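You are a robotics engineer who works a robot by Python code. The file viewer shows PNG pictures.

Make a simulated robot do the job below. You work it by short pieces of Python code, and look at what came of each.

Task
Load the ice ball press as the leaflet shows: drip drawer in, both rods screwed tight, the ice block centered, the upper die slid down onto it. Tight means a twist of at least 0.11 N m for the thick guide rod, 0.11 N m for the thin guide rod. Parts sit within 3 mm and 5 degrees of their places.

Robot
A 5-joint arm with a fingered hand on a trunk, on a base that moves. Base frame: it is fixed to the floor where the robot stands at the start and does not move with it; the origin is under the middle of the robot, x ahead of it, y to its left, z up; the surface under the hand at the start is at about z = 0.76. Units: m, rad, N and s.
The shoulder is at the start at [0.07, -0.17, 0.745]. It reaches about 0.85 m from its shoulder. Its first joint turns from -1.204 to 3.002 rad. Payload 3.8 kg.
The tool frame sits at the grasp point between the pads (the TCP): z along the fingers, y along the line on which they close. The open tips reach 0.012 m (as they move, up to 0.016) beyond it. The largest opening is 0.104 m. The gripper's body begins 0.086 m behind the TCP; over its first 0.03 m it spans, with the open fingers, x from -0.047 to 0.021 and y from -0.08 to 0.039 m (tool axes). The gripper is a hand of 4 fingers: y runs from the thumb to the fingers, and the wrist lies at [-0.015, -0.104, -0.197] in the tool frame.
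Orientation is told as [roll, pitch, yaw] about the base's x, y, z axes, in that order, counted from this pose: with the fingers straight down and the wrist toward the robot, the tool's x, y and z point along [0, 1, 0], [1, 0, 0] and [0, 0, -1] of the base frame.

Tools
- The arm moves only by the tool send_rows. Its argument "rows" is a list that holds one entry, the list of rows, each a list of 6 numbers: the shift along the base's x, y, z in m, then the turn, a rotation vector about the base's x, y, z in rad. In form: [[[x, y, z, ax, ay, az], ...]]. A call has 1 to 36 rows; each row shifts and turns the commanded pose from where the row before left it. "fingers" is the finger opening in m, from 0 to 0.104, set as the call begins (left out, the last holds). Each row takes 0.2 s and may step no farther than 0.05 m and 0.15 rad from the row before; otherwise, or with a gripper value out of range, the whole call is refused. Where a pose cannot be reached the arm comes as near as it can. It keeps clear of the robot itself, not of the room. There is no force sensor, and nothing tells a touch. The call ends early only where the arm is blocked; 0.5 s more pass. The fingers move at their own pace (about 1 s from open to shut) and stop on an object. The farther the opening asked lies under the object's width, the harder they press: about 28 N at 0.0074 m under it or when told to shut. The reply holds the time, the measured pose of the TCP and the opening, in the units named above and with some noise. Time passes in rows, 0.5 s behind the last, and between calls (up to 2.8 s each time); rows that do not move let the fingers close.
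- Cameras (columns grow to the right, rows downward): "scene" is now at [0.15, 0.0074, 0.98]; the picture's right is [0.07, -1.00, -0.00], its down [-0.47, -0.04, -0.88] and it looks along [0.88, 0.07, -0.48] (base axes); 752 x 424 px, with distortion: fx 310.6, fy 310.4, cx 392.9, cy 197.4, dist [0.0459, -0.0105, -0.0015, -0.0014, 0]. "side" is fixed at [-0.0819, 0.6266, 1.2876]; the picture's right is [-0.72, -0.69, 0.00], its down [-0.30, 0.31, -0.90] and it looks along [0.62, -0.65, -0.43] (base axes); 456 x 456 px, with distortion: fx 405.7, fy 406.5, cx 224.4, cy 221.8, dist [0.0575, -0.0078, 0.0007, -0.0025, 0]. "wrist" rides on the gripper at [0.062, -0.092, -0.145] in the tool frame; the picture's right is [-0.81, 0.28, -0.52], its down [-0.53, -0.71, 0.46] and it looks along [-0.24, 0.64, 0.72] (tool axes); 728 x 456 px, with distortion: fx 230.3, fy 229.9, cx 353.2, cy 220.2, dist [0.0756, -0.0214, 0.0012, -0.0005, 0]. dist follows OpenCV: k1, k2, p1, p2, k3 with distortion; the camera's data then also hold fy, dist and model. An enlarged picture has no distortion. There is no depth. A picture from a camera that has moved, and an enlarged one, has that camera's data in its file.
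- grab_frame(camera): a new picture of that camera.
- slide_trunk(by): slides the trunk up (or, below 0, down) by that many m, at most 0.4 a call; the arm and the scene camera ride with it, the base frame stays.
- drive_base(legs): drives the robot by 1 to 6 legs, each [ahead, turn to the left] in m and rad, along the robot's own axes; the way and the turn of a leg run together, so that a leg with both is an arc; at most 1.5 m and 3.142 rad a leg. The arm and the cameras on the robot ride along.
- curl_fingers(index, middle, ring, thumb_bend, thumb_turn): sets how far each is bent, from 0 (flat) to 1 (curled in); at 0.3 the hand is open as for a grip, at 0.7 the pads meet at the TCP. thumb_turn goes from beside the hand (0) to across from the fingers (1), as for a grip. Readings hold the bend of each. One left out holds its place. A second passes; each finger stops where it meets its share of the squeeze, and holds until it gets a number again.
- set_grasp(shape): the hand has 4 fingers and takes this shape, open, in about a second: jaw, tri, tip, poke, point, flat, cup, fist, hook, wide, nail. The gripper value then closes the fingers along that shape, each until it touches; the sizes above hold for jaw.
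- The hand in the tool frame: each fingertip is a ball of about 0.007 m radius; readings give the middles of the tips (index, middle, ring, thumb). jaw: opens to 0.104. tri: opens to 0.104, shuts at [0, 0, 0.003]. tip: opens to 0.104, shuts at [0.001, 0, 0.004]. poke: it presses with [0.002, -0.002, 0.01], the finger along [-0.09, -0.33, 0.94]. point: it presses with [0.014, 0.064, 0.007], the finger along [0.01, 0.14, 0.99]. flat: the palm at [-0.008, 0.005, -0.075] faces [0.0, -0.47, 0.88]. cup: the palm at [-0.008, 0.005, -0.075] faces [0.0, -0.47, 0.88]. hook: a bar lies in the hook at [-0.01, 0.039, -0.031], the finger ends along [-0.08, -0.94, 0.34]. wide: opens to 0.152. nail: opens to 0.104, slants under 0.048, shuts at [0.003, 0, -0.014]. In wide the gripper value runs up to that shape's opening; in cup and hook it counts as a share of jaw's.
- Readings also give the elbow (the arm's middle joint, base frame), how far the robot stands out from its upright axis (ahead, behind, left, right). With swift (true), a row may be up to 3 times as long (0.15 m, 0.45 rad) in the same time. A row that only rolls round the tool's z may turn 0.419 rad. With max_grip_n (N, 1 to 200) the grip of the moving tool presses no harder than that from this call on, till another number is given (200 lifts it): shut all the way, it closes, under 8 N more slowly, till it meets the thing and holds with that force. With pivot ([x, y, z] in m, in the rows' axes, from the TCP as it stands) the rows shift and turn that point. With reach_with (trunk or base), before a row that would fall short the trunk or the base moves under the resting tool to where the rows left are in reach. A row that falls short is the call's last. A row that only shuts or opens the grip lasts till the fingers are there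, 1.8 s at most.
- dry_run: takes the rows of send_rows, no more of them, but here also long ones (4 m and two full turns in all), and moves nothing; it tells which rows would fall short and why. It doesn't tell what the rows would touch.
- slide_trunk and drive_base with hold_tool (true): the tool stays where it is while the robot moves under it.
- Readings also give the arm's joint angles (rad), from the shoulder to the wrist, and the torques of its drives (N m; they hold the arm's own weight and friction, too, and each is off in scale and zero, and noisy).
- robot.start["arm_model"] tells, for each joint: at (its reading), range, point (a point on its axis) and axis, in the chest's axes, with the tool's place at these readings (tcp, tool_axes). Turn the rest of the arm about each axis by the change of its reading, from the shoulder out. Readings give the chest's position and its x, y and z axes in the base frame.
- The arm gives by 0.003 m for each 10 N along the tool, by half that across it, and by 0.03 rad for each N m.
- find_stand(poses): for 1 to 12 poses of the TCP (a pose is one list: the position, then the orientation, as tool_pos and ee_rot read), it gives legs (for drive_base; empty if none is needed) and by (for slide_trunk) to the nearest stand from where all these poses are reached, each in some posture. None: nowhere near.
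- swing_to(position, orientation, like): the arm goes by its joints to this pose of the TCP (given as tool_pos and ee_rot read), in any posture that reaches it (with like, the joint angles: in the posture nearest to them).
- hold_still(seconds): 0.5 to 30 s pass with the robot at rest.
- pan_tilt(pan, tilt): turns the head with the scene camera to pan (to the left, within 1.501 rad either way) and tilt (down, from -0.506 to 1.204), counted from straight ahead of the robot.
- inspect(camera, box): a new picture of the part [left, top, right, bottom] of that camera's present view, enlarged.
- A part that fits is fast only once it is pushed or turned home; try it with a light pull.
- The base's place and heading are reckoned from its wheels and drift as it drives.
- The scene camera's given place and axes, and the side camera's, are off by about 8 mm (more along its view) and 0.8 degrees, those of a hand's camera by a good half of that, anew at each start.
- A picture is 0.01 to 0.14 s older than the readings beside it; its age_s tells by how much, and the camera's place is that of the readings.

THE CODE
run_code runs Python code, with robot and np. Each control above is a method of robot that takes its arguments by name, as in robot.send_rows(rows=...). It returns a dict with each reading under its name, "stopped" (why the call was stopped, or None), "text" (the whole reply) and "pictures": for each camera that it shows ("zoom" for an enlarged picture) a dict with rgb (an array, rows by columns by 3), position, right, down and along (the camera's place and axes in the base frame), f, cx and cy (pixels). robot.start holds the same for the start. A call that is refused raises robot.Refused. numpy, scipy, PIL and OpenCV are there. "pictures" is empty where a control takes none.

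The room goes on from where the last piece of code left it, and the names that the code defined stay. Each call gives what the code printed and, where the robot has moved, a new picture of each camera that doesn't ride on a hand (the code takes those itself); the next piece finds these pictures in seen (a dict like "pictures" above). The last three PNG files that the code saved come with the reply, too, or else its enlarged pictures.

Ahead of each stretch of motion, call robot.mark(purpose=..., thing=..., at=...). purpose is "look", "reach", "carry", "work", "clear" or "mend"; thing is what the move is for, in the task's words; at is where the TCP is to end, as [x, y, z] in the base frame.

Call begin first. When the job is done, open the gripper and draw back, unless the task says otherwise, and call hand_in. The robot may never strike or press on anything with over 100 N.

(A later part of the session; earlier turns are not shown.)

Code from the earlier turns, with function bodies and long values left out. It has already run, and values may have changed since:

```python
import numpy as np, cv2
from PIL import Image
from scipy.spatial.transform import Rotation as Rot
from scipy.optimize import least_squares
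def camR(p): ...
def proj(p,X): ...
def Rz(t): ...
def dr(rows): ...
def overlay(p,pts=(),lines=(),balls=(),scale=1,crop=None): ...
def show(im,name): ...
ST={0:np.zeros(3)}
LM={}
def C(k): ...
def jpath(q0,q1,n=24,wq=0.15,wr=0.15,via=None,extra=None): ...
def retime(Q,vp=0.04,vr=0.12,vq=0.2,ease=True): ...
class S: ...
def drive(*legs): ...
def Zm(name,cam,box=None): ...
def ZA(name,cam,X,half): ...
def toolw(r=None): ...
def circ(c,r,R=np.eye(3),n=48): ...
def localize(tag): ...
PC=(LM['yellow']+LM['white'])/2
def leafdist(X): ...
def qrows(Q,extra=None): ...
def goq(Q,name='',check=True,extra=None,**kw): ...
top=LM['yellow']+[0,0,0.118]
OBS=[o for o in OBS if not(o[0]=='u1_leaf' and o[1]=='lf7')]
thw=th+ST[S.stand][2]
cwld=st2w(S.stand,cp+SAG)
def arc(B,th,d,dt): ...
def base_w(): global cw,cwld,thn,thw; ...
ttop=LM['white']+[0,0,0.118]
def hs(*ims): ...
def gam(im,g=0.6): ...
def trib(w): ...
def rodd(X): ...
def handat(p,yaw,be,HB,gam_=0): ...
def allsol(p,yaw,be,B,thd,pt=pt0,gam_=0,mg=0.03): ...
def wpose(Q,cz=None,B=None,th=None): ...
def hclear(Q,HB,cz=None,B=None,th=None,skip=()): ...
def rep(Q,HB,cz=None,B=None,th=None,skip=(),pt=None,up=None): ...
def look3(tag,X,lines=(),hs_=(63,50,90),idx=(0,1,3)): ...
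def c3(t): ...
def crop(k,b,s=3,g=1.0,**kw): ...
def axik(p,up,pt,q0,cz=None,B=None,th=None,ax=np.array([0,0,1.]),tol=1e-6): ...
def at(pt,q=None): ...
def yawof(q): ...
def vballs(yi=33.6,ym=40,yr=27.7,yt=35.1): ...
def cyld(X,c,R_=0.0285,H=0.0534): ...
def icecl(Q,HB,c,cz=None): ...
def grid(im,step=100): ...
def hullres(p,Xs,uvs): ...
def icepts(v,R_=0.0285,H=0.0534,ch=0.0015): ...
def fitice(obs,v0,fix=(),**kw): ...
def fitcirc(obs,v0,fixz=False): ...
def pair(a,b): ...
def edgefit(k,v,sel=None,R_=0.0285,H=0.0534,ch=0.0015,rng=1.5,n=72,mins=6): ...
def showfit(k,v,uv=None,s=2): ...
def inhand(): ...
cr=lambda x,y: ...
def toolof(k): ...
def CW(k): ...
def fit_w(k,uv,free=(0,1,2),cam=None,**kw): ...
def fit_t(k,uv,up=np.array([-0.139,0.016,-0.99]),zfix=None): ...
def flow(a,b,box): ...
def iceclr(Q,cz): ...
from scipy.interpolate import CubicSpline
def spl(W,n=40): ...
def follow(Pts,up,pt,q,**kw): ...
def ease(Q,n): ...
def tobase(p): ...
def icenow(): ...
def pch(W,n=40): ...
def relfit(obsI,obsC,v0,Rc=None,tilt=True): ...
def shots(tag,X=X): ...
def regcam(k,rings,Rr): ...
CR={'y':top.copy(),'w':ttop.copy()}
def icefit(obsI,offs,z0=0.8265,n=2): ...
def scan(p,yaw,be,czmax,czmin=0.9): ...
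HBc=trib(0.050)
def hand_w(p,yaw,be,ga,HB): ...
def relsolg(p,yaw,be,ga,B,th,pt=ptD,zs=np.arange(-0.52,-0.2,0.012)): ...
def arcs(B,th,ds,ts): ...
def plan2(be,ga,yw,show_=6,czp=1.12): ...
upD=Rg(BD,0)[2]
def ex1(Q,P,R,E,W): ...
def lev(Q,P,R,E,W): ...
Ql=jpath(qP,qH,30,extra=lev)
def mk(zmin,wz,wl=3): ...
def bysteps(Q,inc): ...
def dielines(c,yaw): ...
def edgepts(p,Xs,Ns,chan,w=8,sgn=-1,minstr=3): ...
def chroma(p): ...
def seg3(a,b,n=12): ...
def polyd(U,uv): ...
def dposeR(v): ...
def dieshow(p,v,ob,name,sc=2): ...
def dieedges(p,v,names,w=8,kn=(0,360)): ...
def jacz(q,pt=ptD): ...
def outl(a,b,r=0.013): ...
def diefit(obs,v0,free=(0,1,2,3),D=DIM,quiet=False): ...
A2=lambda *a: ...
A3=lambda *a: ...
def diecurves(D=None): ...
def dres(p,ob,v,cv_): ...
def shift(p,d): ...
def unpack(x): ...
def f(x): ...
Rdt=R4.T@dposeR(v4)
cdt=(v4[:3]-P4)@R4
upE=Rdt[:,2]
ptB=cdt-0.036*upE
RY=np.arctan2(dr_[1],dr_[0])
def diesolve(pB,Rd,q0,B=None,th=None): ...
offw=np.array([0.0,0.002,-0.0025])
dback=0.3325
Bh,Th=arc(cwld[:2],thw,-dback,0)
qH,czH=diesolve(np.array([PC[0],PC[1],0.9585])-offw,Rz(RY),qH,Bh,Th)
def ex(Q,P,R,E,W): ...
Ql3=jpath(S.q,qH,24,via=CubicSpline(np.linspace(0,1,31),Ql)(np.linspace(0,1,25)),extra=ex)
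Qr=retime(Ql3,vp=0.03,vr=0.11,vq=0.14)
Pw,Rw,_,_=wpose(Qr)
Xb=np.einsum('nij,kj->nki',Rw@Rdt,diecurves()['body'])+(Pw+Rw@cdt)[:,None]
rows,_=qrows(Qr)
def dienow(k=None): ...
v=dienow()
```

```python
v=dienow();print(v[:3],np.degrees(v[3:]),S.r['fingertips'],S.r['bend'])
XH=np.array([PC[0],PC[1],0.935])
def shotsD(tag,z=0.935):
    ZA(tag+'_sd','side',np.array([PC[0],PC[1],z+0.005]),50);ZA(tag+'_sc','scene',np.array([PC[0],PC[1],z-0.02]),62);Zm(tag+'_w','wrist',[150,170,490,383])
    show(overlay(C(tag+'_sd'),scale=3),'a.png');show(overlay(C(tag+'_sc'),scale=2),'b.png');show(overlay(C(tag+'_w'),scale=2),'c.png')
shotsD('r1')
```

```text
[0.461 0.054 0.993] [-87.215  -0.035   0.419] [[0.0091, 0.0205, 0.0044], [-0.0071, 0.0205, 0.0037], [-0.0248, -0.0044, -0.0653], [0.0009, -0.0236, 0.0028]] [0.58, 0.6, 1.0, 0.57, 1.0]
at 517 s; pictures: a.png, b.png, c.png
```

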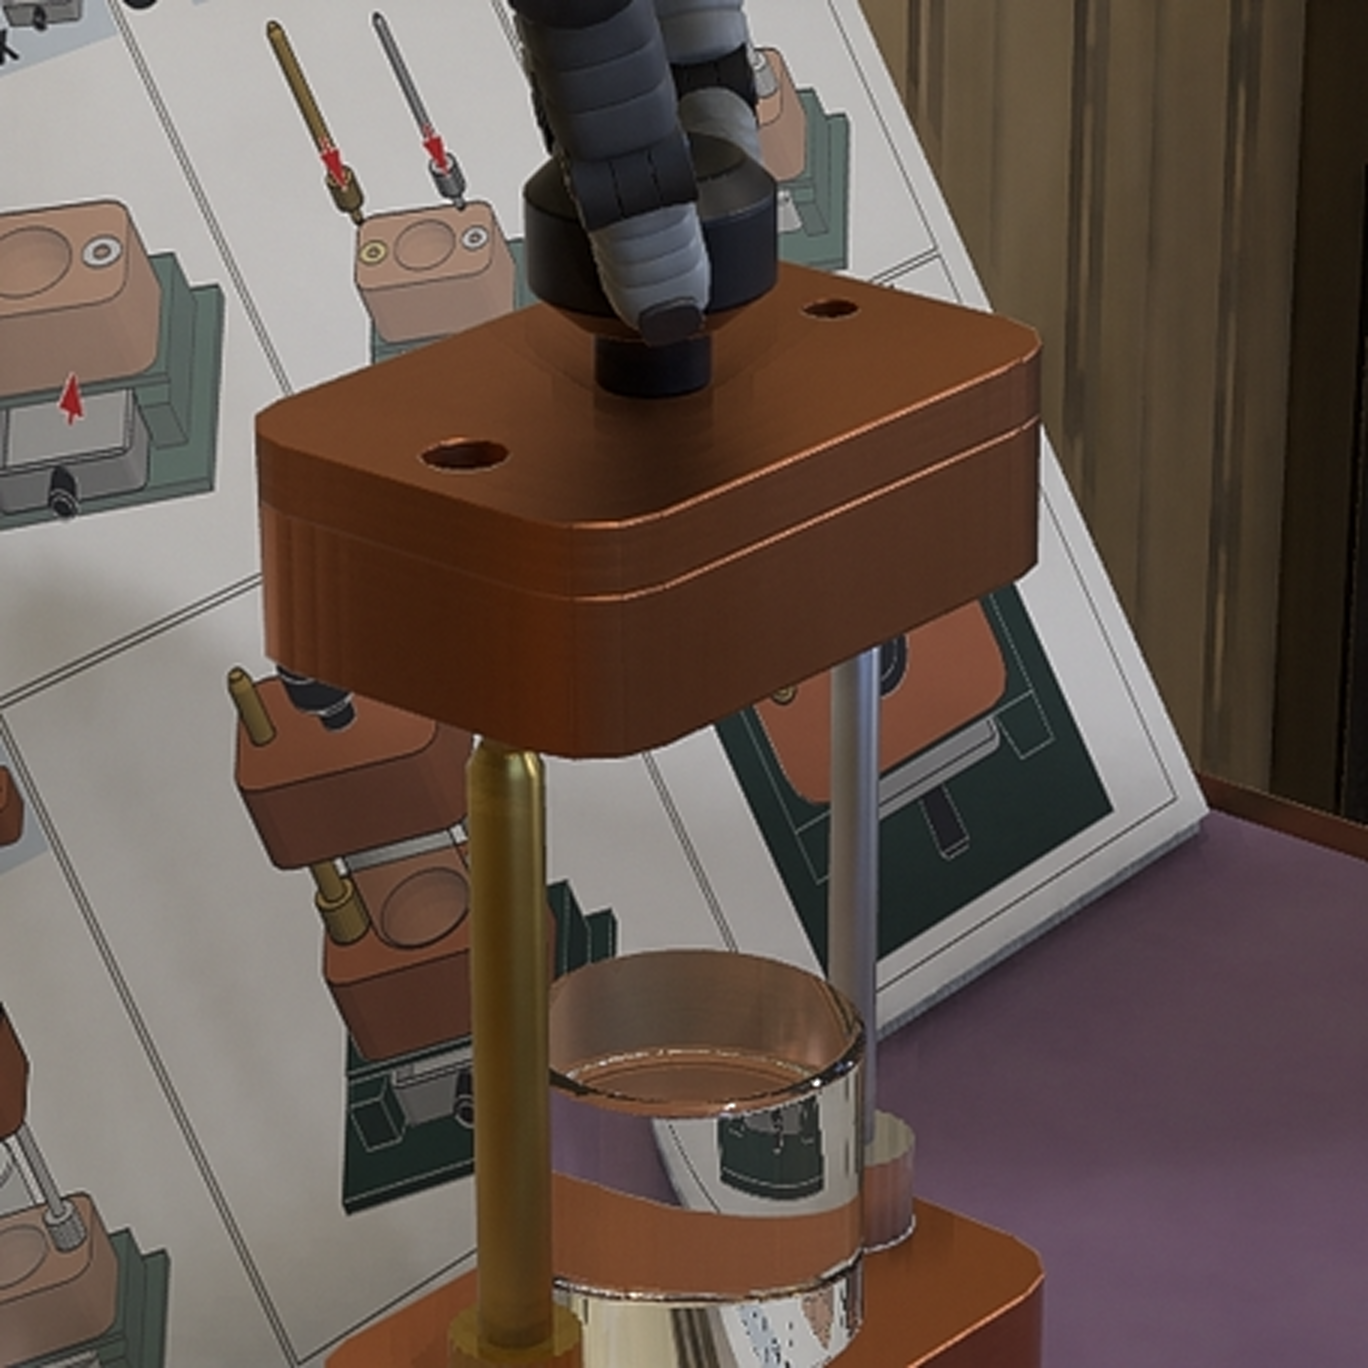

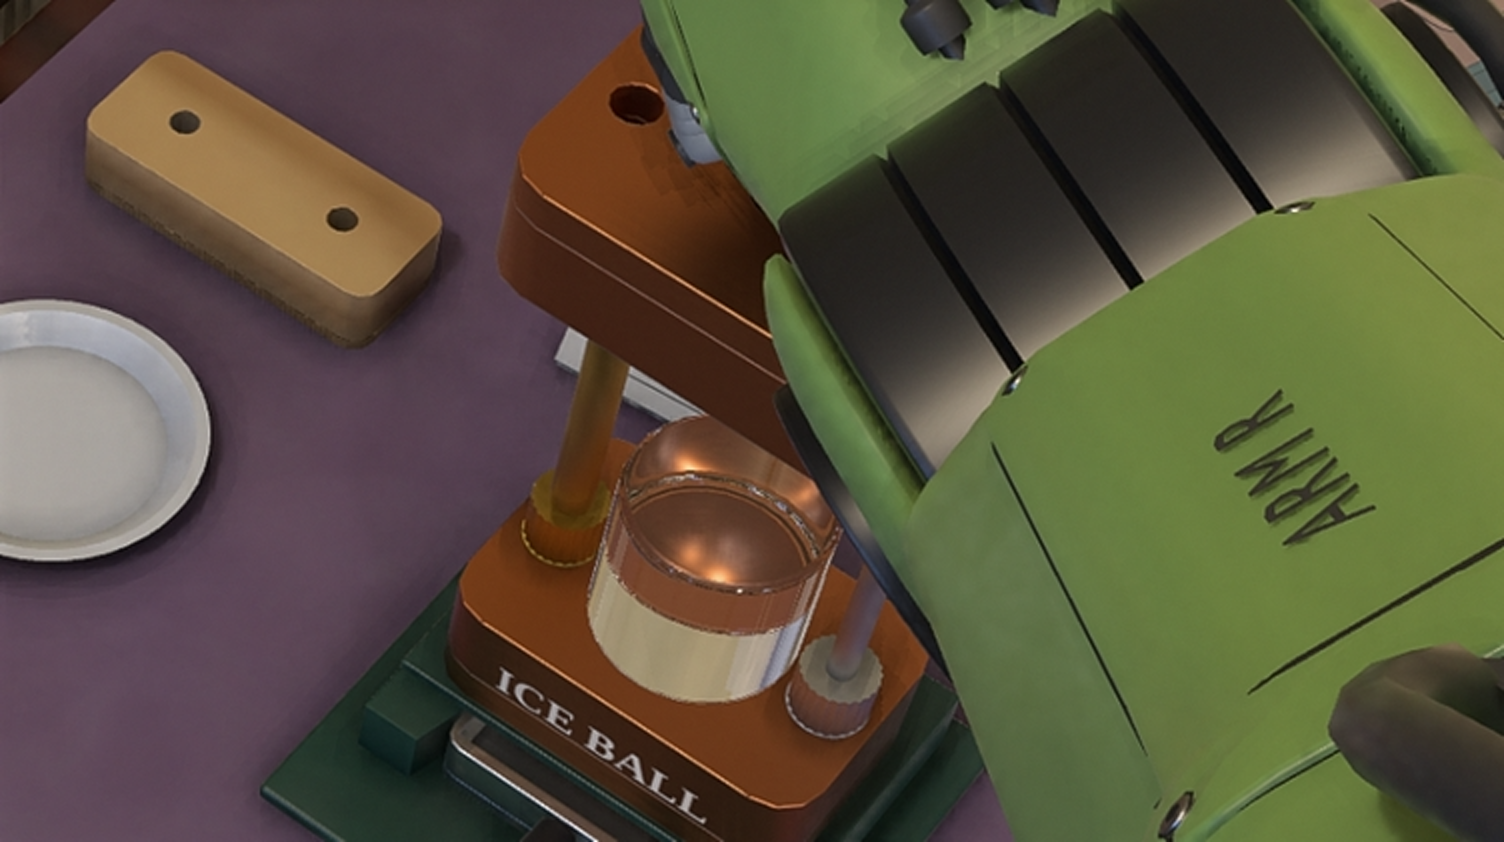

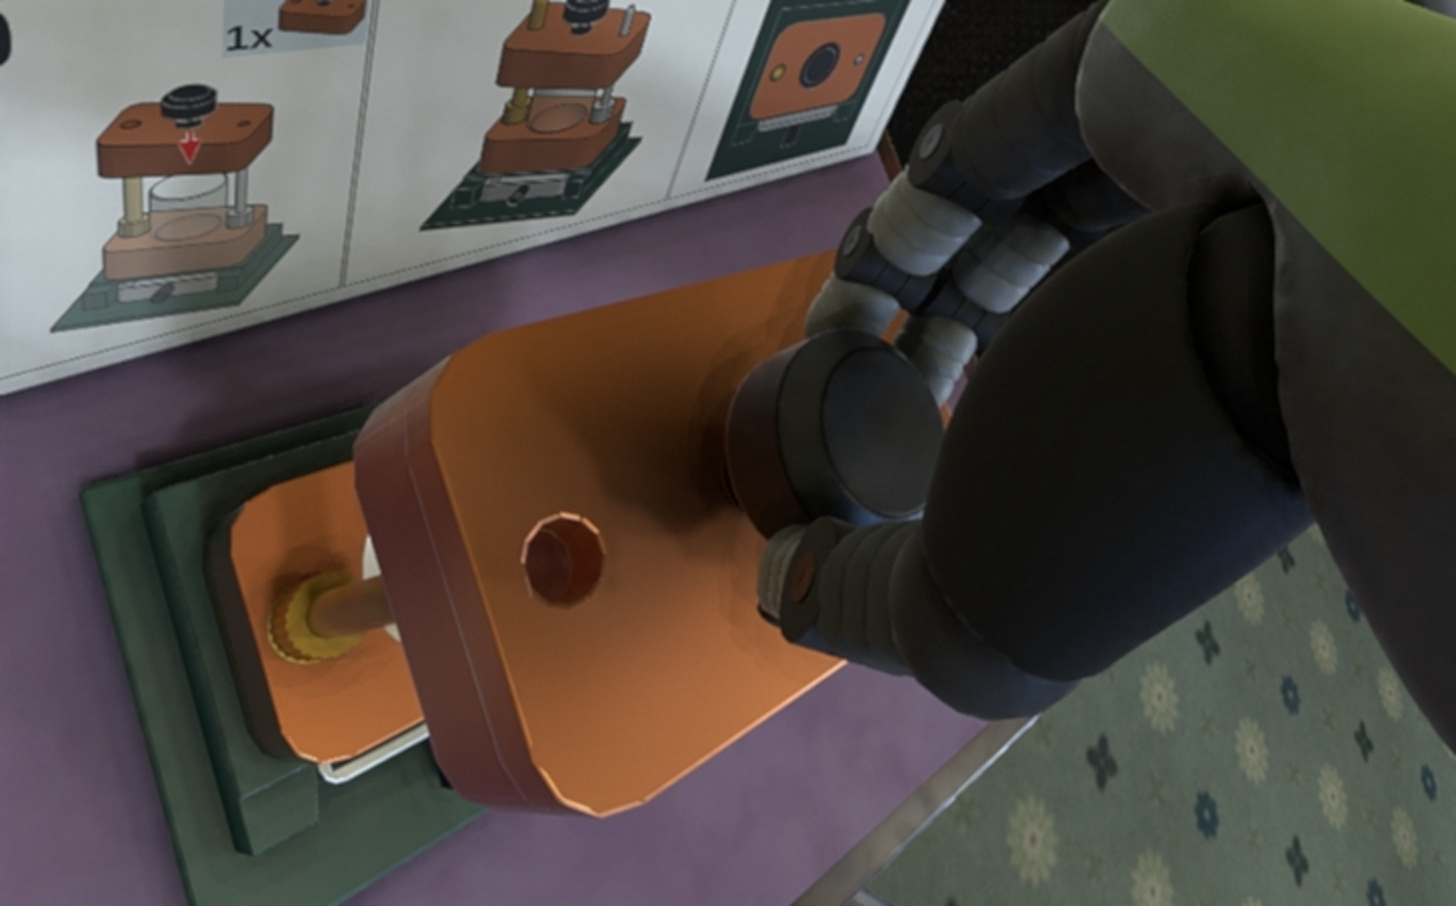

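```python
VL=np.r_[PC[0],PC[1],0.8265,RY,0,0]
def rodres(p,name,uv):
    t,r={'y':(top,0.006),'w':(ttop,0.004)}[name];X_=np.vstack([circ(np.r_[t[:2],z],r,n=60) for z in(0.80,0.99)]);return hullres(p,X_,uv)
def fixres(p,fx,cv_):
    r=[]
    for n,uv in fx.items():
        if n in('y','w'): r.append(rodres(p,n,uv))
        elif n in('ry','rw'): r.append(hullres(p,circ(np.r_[CR[n[1]][:2],0.8268],0.0105,n=120),uv))
        elif n=='ice': r.append(hullres(p,icepts(np.r_[PC[0]+0.00099,PC[1]-0.0003,0.8265,0,0]),uv))
        elif n in LM: mm=1000*((LM[n]-p['position'])@camR(p)[:,2])/p['f'];r.append((proj(p,LM[n])[0]-uv[0])*mm*0.4)
        else: r.append(dres(p,{n:uv},VL,cv_))
    return np.concatenate(r)
def camv(p,x):
    q=dict(p);q['position']=p['position']+x[:3]*1e-3;R=Rot.from_rotvec(np.radians(x[3:6])).as_matrix()
    for k in('right','down','along'): q[k]=R@p[k]
    q.pop('_R',None);return q
def jointfit(views,v0,vprior=None):
    cv_=diecurves();ks=list(views);base={k:(CW(k) if k.endswith('_w') else C(k)) for k in ks}
    sg={k:(np.array([1.5,1.5,1.5,.06,.06,.06]) if k.endswith('_sd') else np.array([5,5,2,.12,.12,.25]) if k.endswith('_sc') else np.array([5,5,3,.25,.25,.4])) for k in ks}
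    def un(x): return np.r_[v0[:3]+x[:3]*1e-3,v0[3:]+np.radians(x[3:6])],{k:camv(base[k],x[6+6*i:12+6*i]*np.array([1,1,1,.1,.1,.1])) for i,k in enumerate(ks)}
    def f(x):
        v,cams=un(x);r=[]
        for i,k in enumerate(ks): r+=[dres(cams[k],views[k][0],v,cv_),fixres(cams[k],views[k][1],cv_),0.25*x[6+6*i:12+6*i]*np.array([1,1,1,.1,.1,.1])/sg[k]]
        return np.concatenate(r)
    n=6+6*len(ks);s=least_squares(f,np.zeros(n),jac=lambda x:np.stack([(f(x+d)-f(x-d))/0.2 for d in np.eye(n)*0.1],1),loss='soft_l1',f_scale=0.35,max_nfev=40)
    v,cams=un(s.x);R=dposeR(v);sd=np.sqrt(np.diag(np.linalg.inv(s.jac.T@s.jac)))[:6]*0.25
    hb=v[:3]+R@[-0.04195,0,-0.036];hs_=v[:3]+R@[0.04195,0,-0.036]
    print(ks,'bottom middle-PC',((hb+hs_)/2-np.r_[PC[:2],0])[:2].round(5)*1e3,'z %.4f'%((hb[2]+hs_[2])/2),'yaw err %.2f'%np.degrees(v[3]-RY),'tilt',np.degrees(v[4:]).round(2),'| big',((hb-top)[:2]*1e3).round(2),'small',((hs_-ttop)[:2]*1e3).round(2),'rms %.2f'%s.fun.std(),'sd',sd.round(2))
    for i,k in enumerate(ks): print('    ',k,(s.x[6+6*i:12+6*i]*np.array([1,1,1,.1,.1,.1])).round(2))
    return v,cams
V1={'r1_sd':({'body':A3((255,420),(258,500),(266,655),(400,710),(540,752),(580,759),(630,755),(760,699),(900,638),(1020,580),(1037,565),(1040,450),(1041,342),(1025,322),(900,290),(800,266),(480,324),(350,374),(275,402)),
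  'L-':A3((660,513),(800,454),(950,389),(1010,362)),'L-m':A3((670,587),(800,528),(950,459),(1010,432)),'S-':A3((300,455),(400,486),(510,519)),
  'big':A3((418,456),(440,441),(470,437),(500,443),(511,455),(490,468),(460,471),(432,467)),'small':A3((802,310),(830,299),(858,308),(830,319)),'knob':A3((524,200),(526,270),(778,200),(776,275),(545,301),(590,316),(730,307),(760,294))},
  {'y':A3((467,790),(471,1000),(476,1250),(545,790),(549,1000),(552,1250)),'w':A3((832,680),(829,900),(879,680),(876,900),(875,1100)),'ice':A3((600,960),(700,949),(790,962),(863,1120),(861,1250)),'rw':A3((915,1228),(900,1244),(870,1252))}),
 'r1_sc':({'L-':A2((560,210),(660,269),(760,328)),'L-m':A2((555,247),(660,310),(780,381)),'L-b':A2((540,310),(660,384),(790,464)),'S-':A2((545,118),(590,76),(630,39)),'big':A2((610,104),(620,89),(640,85),(660,97),(663,112),(648,124),(625,121)),'body':A2((498,255),(505,215),(519,155))},
  {'L-':A2((490,632),(600,703),(740,792)),'S-':A2((480,552),(515,515)),'S+':A2((850,770),(910,693)),'ry':A2((521,525),(528,548),(548,563),(575,566),(590,560)),'rw':A2((787,695),(793,718),(812,735),(840,739),(865,727)),'y':A2((585,345),(556,470),(627,375),(600,480)),'plateFL':A2((262,792))}),
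 'r1_w':({'L+':A2((500,330),(660,292),(830,253)),'L-':A2((660,793),(750,728),(845,662)),'S-':A2((440,470),(480,600),(528,755)),'S-m':A2((415,490),(455,620),(495,750)),'S-b':A2((360,505),(395,630),(435,765)),
  'big':A2((520,560),(532,528),(560,512),(592,520),(606,555),(596,590),(565,608),(535,596)),'knob':A2((725,440),(735,395),(765,360),(820,334),(860,328),(740,500),(765,535)),'ktop':A2((821,425),(828,380),(852,352),(885,347),(835,470),(865,505))},
  {'L+':A2((280,484),(345,464)),'S-':A2((234,565),(255,640),(283,735)),'L-':A2((365,750),(420,720)),'ry':A2((285,585),(269,612),(275,645),(300,662),(325,660)),'y':A2((345,586),(378,577),(345,634),(385,626)),'plateBL':A2((84,494))})}
vj,cams=jointfit(V1,v)
for k in V1: jointfit({a:b for a,b in V1.items() if a!=k},vj)
def show2(k,p,v,view,name,sc):
    cv_=diecurves();R=dposeR(v);RL=dposeR(VL)
    ls=[cv_[n]@R.T+v[:3] for n in('body','big','small','ktop','kup','klo')]+[cv_['body'][:17]@RL.T+VL[:3]]+[circ(np.r_[t[:2],z],r) for t,r in((top,0.006),(ttop,0.004)) for z in(0.8425,0.94)]
    show(overlay(p,scale=sc,lines=ls),name);im=np.array(Image.open(name).convert('RGB'))
    for d_ in view:
        for uv in d_.values():
            for u in np.array(uv).reshape(-1,2)*sc: cv2.circle(im,(int(u[0]+0.5*sc-0.5),int(u[1]+0.5*sc-0.5)),2,(255,0,0),-1)
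    Image.fromarray(im).save(name)
for k,n_,sc in zip(V1,('a.png','b.png','c.png'),(3,2,2)): show2(k,cams[k],vj,V1[k],n_,sc)
```

```text
['r1_sd', 'r1_sc', 'r1_w'] bottom middle-PC [-1.45  8.36] z 0.9575 yaw err -0.13 tilt [0.2  1.44] | big [-1.33  8.31] small [-1.52  8.31] rms 0.35 sd [0.21 0.21 0.27 0.17 0.11 0.14]
     r1_sd [ 0.3  -0.69 -0.29  0.   -0.03 -0.01]
     r1_sc [ 1.27  1.69 -2.37  0.1  -0.02 -0.28]
     r1_w [-2.75 -1.63  1.    0.24 -0.04  0.31]
['r1_sc', 'r1_w'] bottom middle-PC [-0.72  8.96] z 0.9571 yaw err -0.20 tilt [0.37 1.04] | big [-0.55  8.91] small [-0.84  8.91] rms 0.39 sd [0.4  0.32 0.56 0.23 0.26 0.28]
     r1_sc [ 0.4   2.33 -1.06  0.04 -0.02 -0.3 ]
     r1_w [-1.61 -0.8   0.45  0.09  0.1   0.08]
['r1_sd', 'r1_w'] bottom middle-PC [-1.88  8.72] z 0.9576 yaw err -0.28 tilt [0.23 1.48] | big [-1.65  8.67] small [-2.06  8.67] rms 0.34 sd [0.35 0.37 0.34 0.2  0.11 0.15]
     r1_sd [ 0.09 -0.45 -0.29  0.01 -0.05 -0.03]
     r1_w [-3.25 -1.04  1.03  0.15 -0.15  0.24]
['r1_sd', 'r1_sc'] bottom middle-PC [-1.38  8.15] z 0.9574 yaw err 0.08 tilt [0.19 1.53] | big [-1.42  8.1 ] small [-1.3   8.12] rms 0.31 sd [0.24 0.24 0.29 0.19 0.12 0.15]
     r1_sd [ 0.35 -1.16 -0.44  0.01 -0.04  0.  ]
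     r1_sc [ 2.34  0.22 -2.7   0.15  0.02 -0.2 ]
at 517 s; pictures: a.png, b.png, c.png
```

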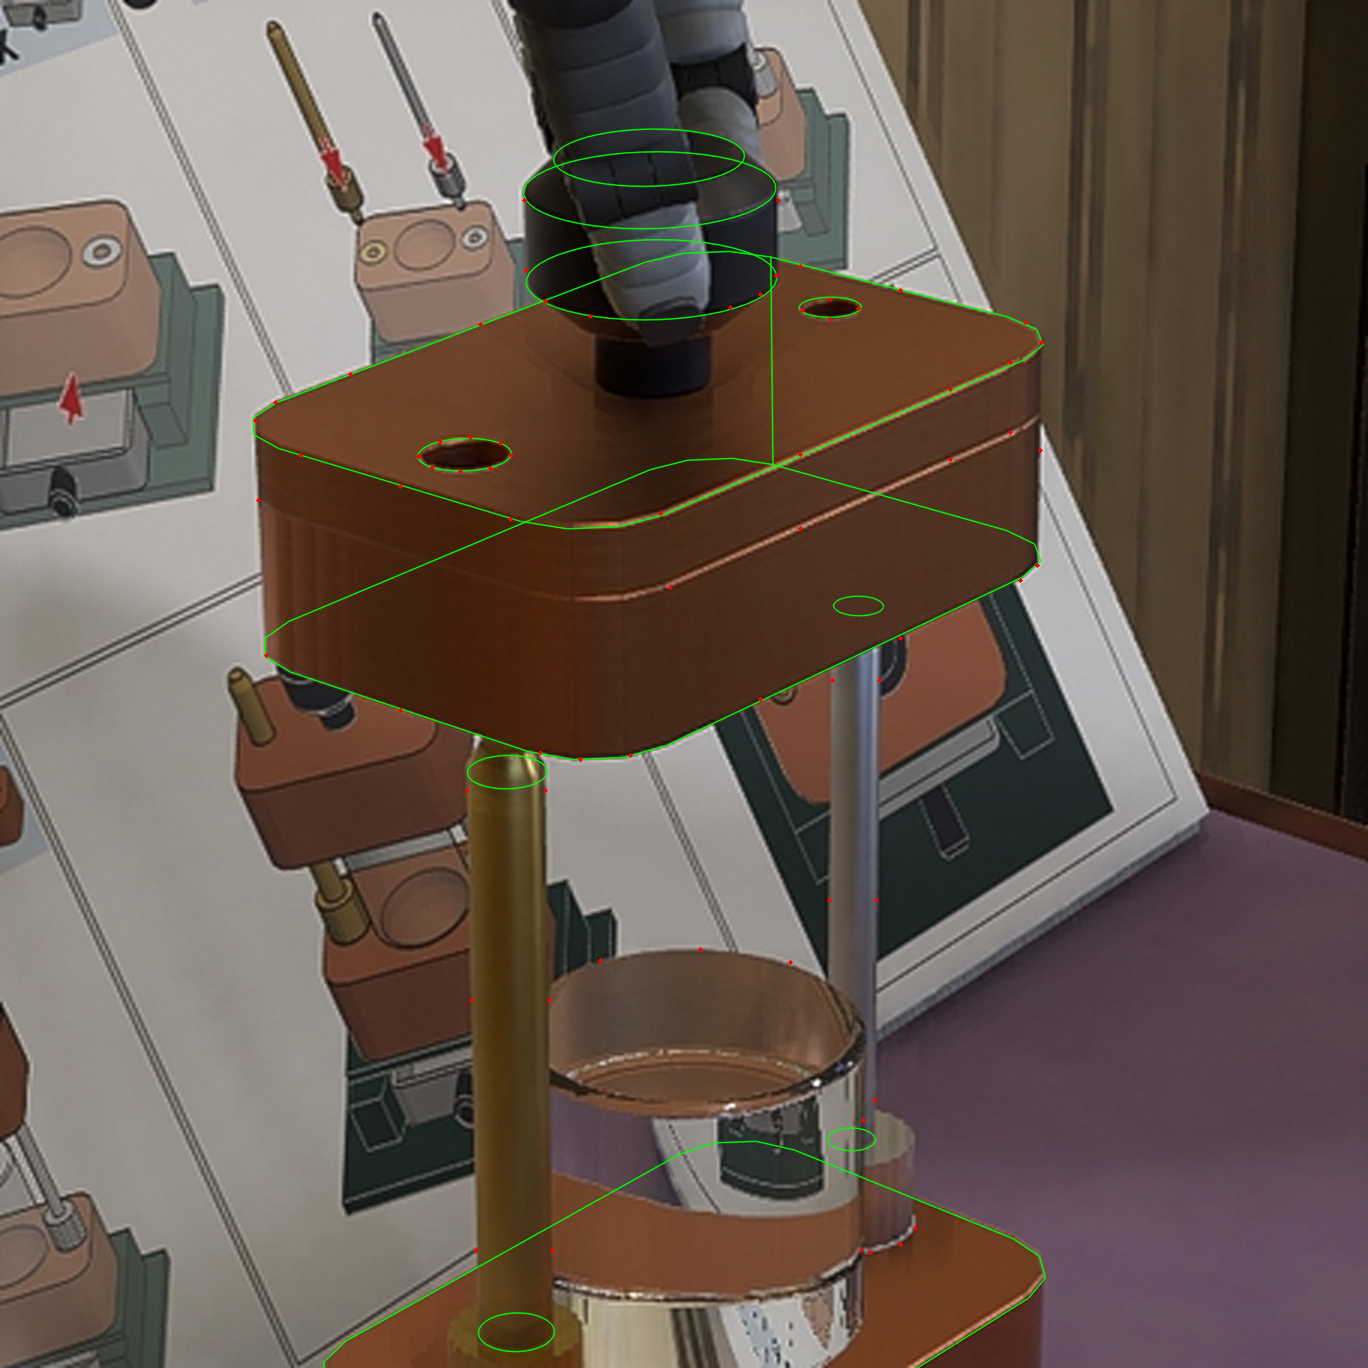

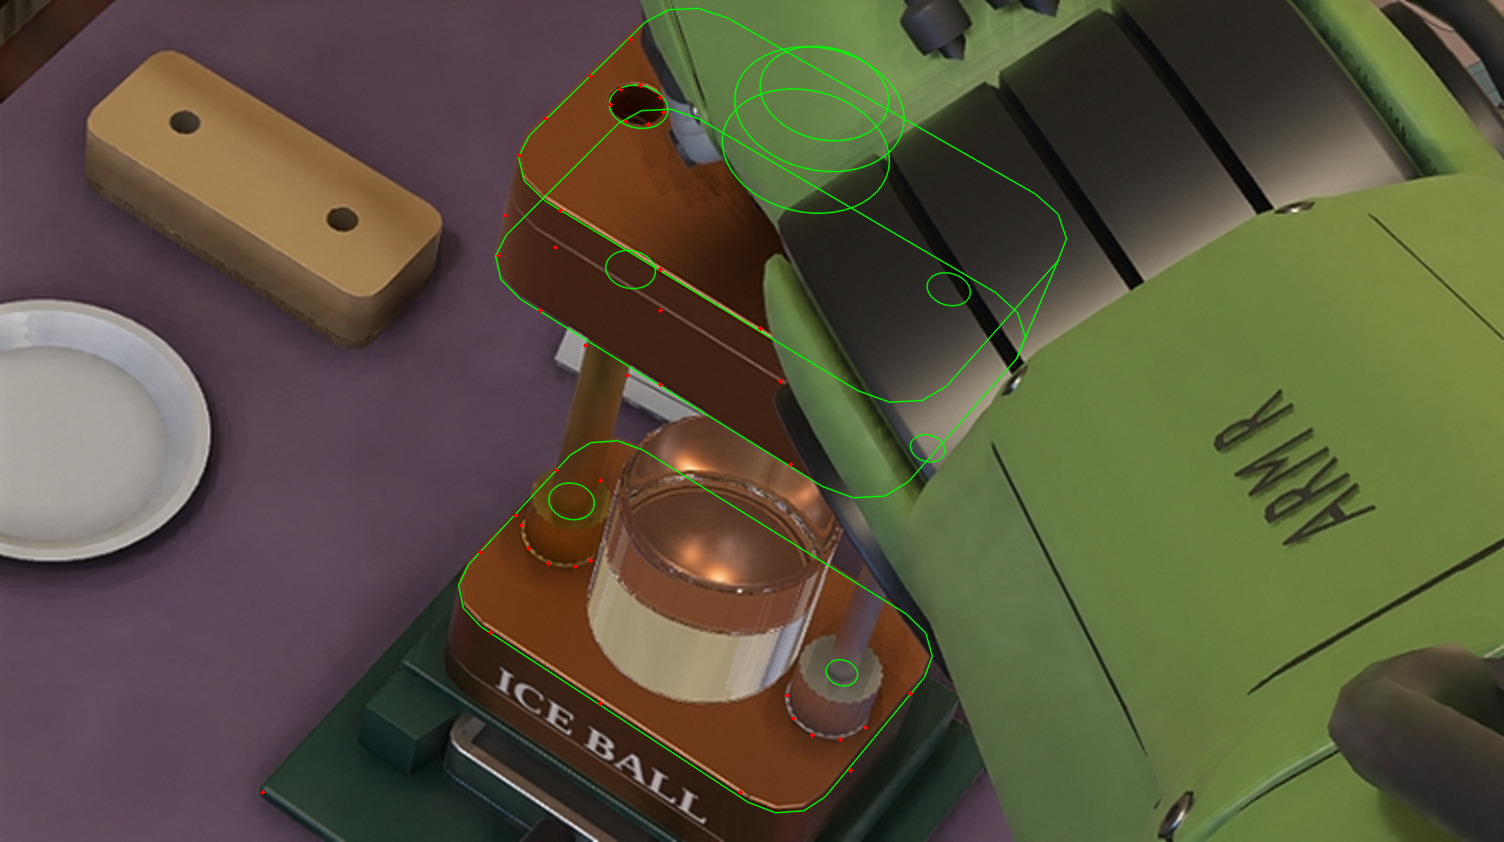

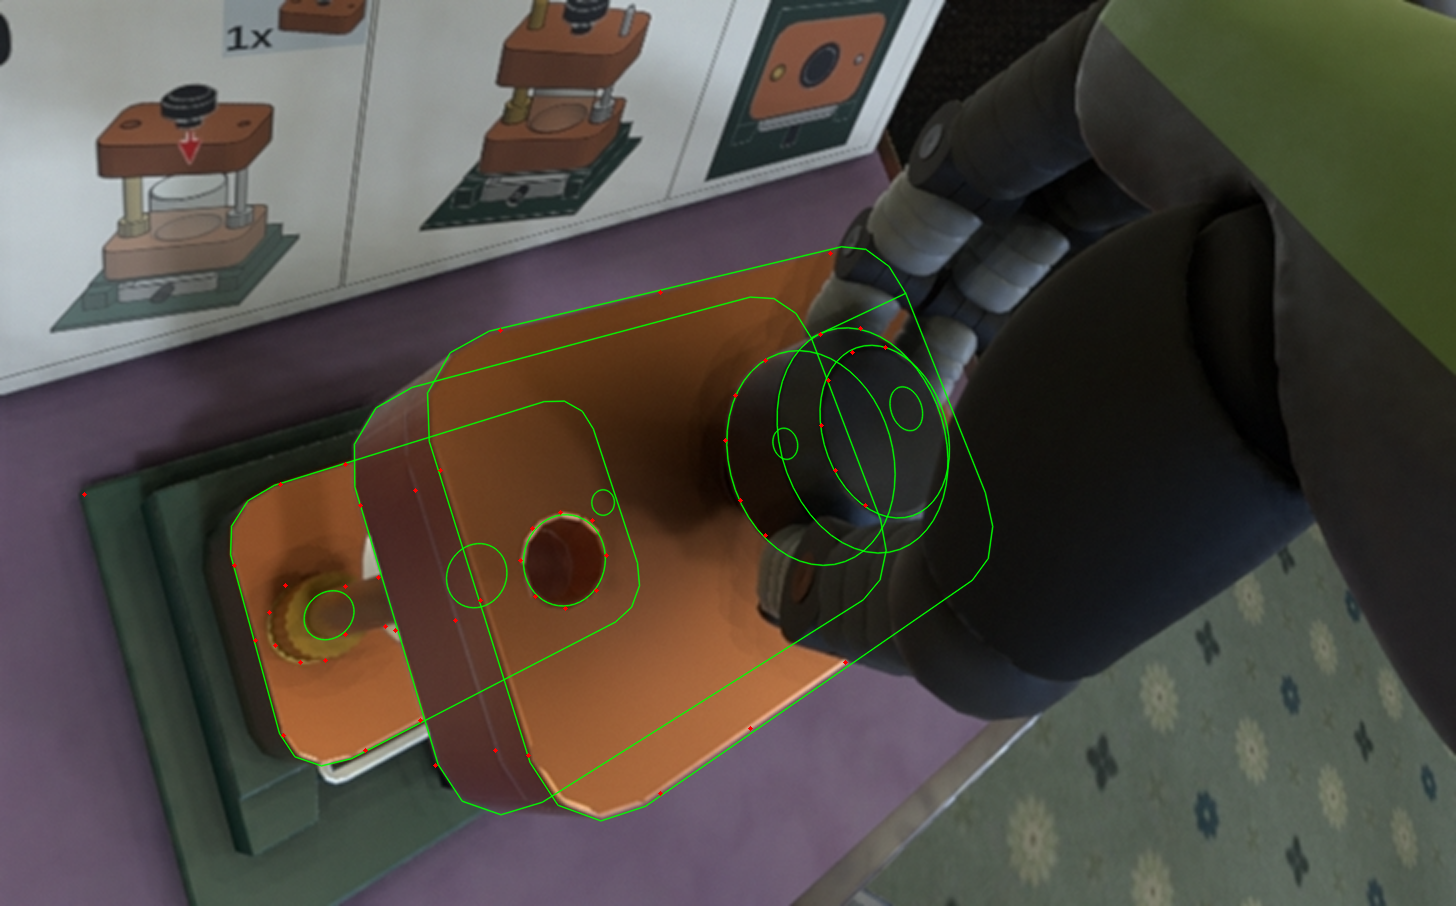

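```python
def adopt(v):
    """make the model say that the die is where it was measured"""
    global Rdt,cdt,upE,ptB
    Pw,Rw,_,_=wpose(S.q);Rdt=Rw[0].T@dposeR(v);cdt=(v[:3]-Pw[0])@Rw[0];upE=Rdt[:,2];ptB=cdt-0.036*upE
print(cdt,upE);adopt(vj);print(cdt,upE)
for d in(0,0.004,0.008,0.012,0.016):
  for ty in(0,0.5):
    B,T=arc(cwld[:2],thw,-d,0)
    try: q,cz=diesolve(np.array([PC[0],PC[1],0.949]),Rot.from_rotvec([0,np.radians(ty),0]).as_matrix()@Rz(RY),S.q,B,T);print(d,ty,cz.round(4),q.round(3))
    except AssertionError: print(d,ty,'none')
```

```text
[0.005 0.    0.025] [-0.184 -0.006 -0.983]
[ 0.004 -0.002  0.026] [-0.168  0.013 -0.986]
0 0 1.4669 [ 0.486  0.682  0.906 -1.856  1.775]
0 0.5 1.4707 [ 0.496  0.679  0.879 -1.84   1.769]
0.004 0 1.4529 [ 0.497  0.691  0.936 -1.894  1.764]
0.004 0.5 1.4572 [ 0.506  0.688  0.908 -1.877  1.758]
0.008 0 1.4364 [ 0.509  0.702  0.97  -1.938  1.75 ]
0.008 0.5 1.4414 [ 0.517  0.698  0.942 -1.919  1.745]
0.012 0 1.4156 [ 0.525  0.718  1.011 -1.991  1.731]
0.012 0.5 1.422 [ 0.531  0.712  0.982 -1.97   1.729]
0.016 0 1.3828 [ 0.55   0.743  1.075 -2.074  1.7  ]
0.016 0.5 1.3939 [ 0.552  0.734  1.037 -2.042  1.703]
at 517 s; pictures: none, as the robot has not moved
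```

```python
p0=at(ptB);up0=wpose(S.q)[1][0][2]
p1=np.array([PC[0],PC[1],0.950]);Qs=[S.q]
for s_,sz in((0.3,0.1),(0.75,0.55),(1,1)):
    up=up0*(1-s_)+upE*s_;p=p0+(p1-p0)*[s_,s_,sz];Qs.append(axik(p,up/np.linalg.norm(up),ptB,Qs[-1]))
Qs=np.array(Qs);Rd=wpose(Qs[-1])[1][0]@Rdt;print(Qs[-1],np.degrees(np.arctan2(Rd[1,0],Rd[0,0])-RY))
goq(Qs,'align die')
def diecmd():
    Pw,Rw,_,_=wpose(S.q);Rd=Rw[0]@Rdt;u=Rd[:,2];rx,ry=-np.arcsin(u[1]),np.arcsin(u[0]);Rr_=Rot.from_rotvec([rx,ry,0]).as_matrix().T@Rd
    return np.r_[Pw[0]+Rw[0]@cdt,np.arctan2(Rr_[1,0],Rr_[0,0]),rx,ry]
print(S.r['fingertips']);shotsD('r2')
```

```text
[ 0.559  0.678  0.796 -1.876  1.858] -7.620557494962345
t 518.4 tcp [0.453 0.051 1.013] rpy [ -9.7  -0.6 -53.9] open 0.0237 | cz 1.4650 (1.4654) th 86.07 | meas-cmd [-2.6  0.4  0.4] [ 0.12  0.15 -0.44] dq [ 0.008 -0.004 -0.009 -0.002  0.006] tau [13.22 11.57  3.75 -0.53  0.09]
[[0.0091, 0.0205, 0.0044], [-0.0071, 0.0205, 0.0037], [-0.0248, -0.0044, -0.0653], [0.0004, -0.0238, 0.0028]]
at 518 s; pictures: scene, side, a.png, b.png, c.png
```

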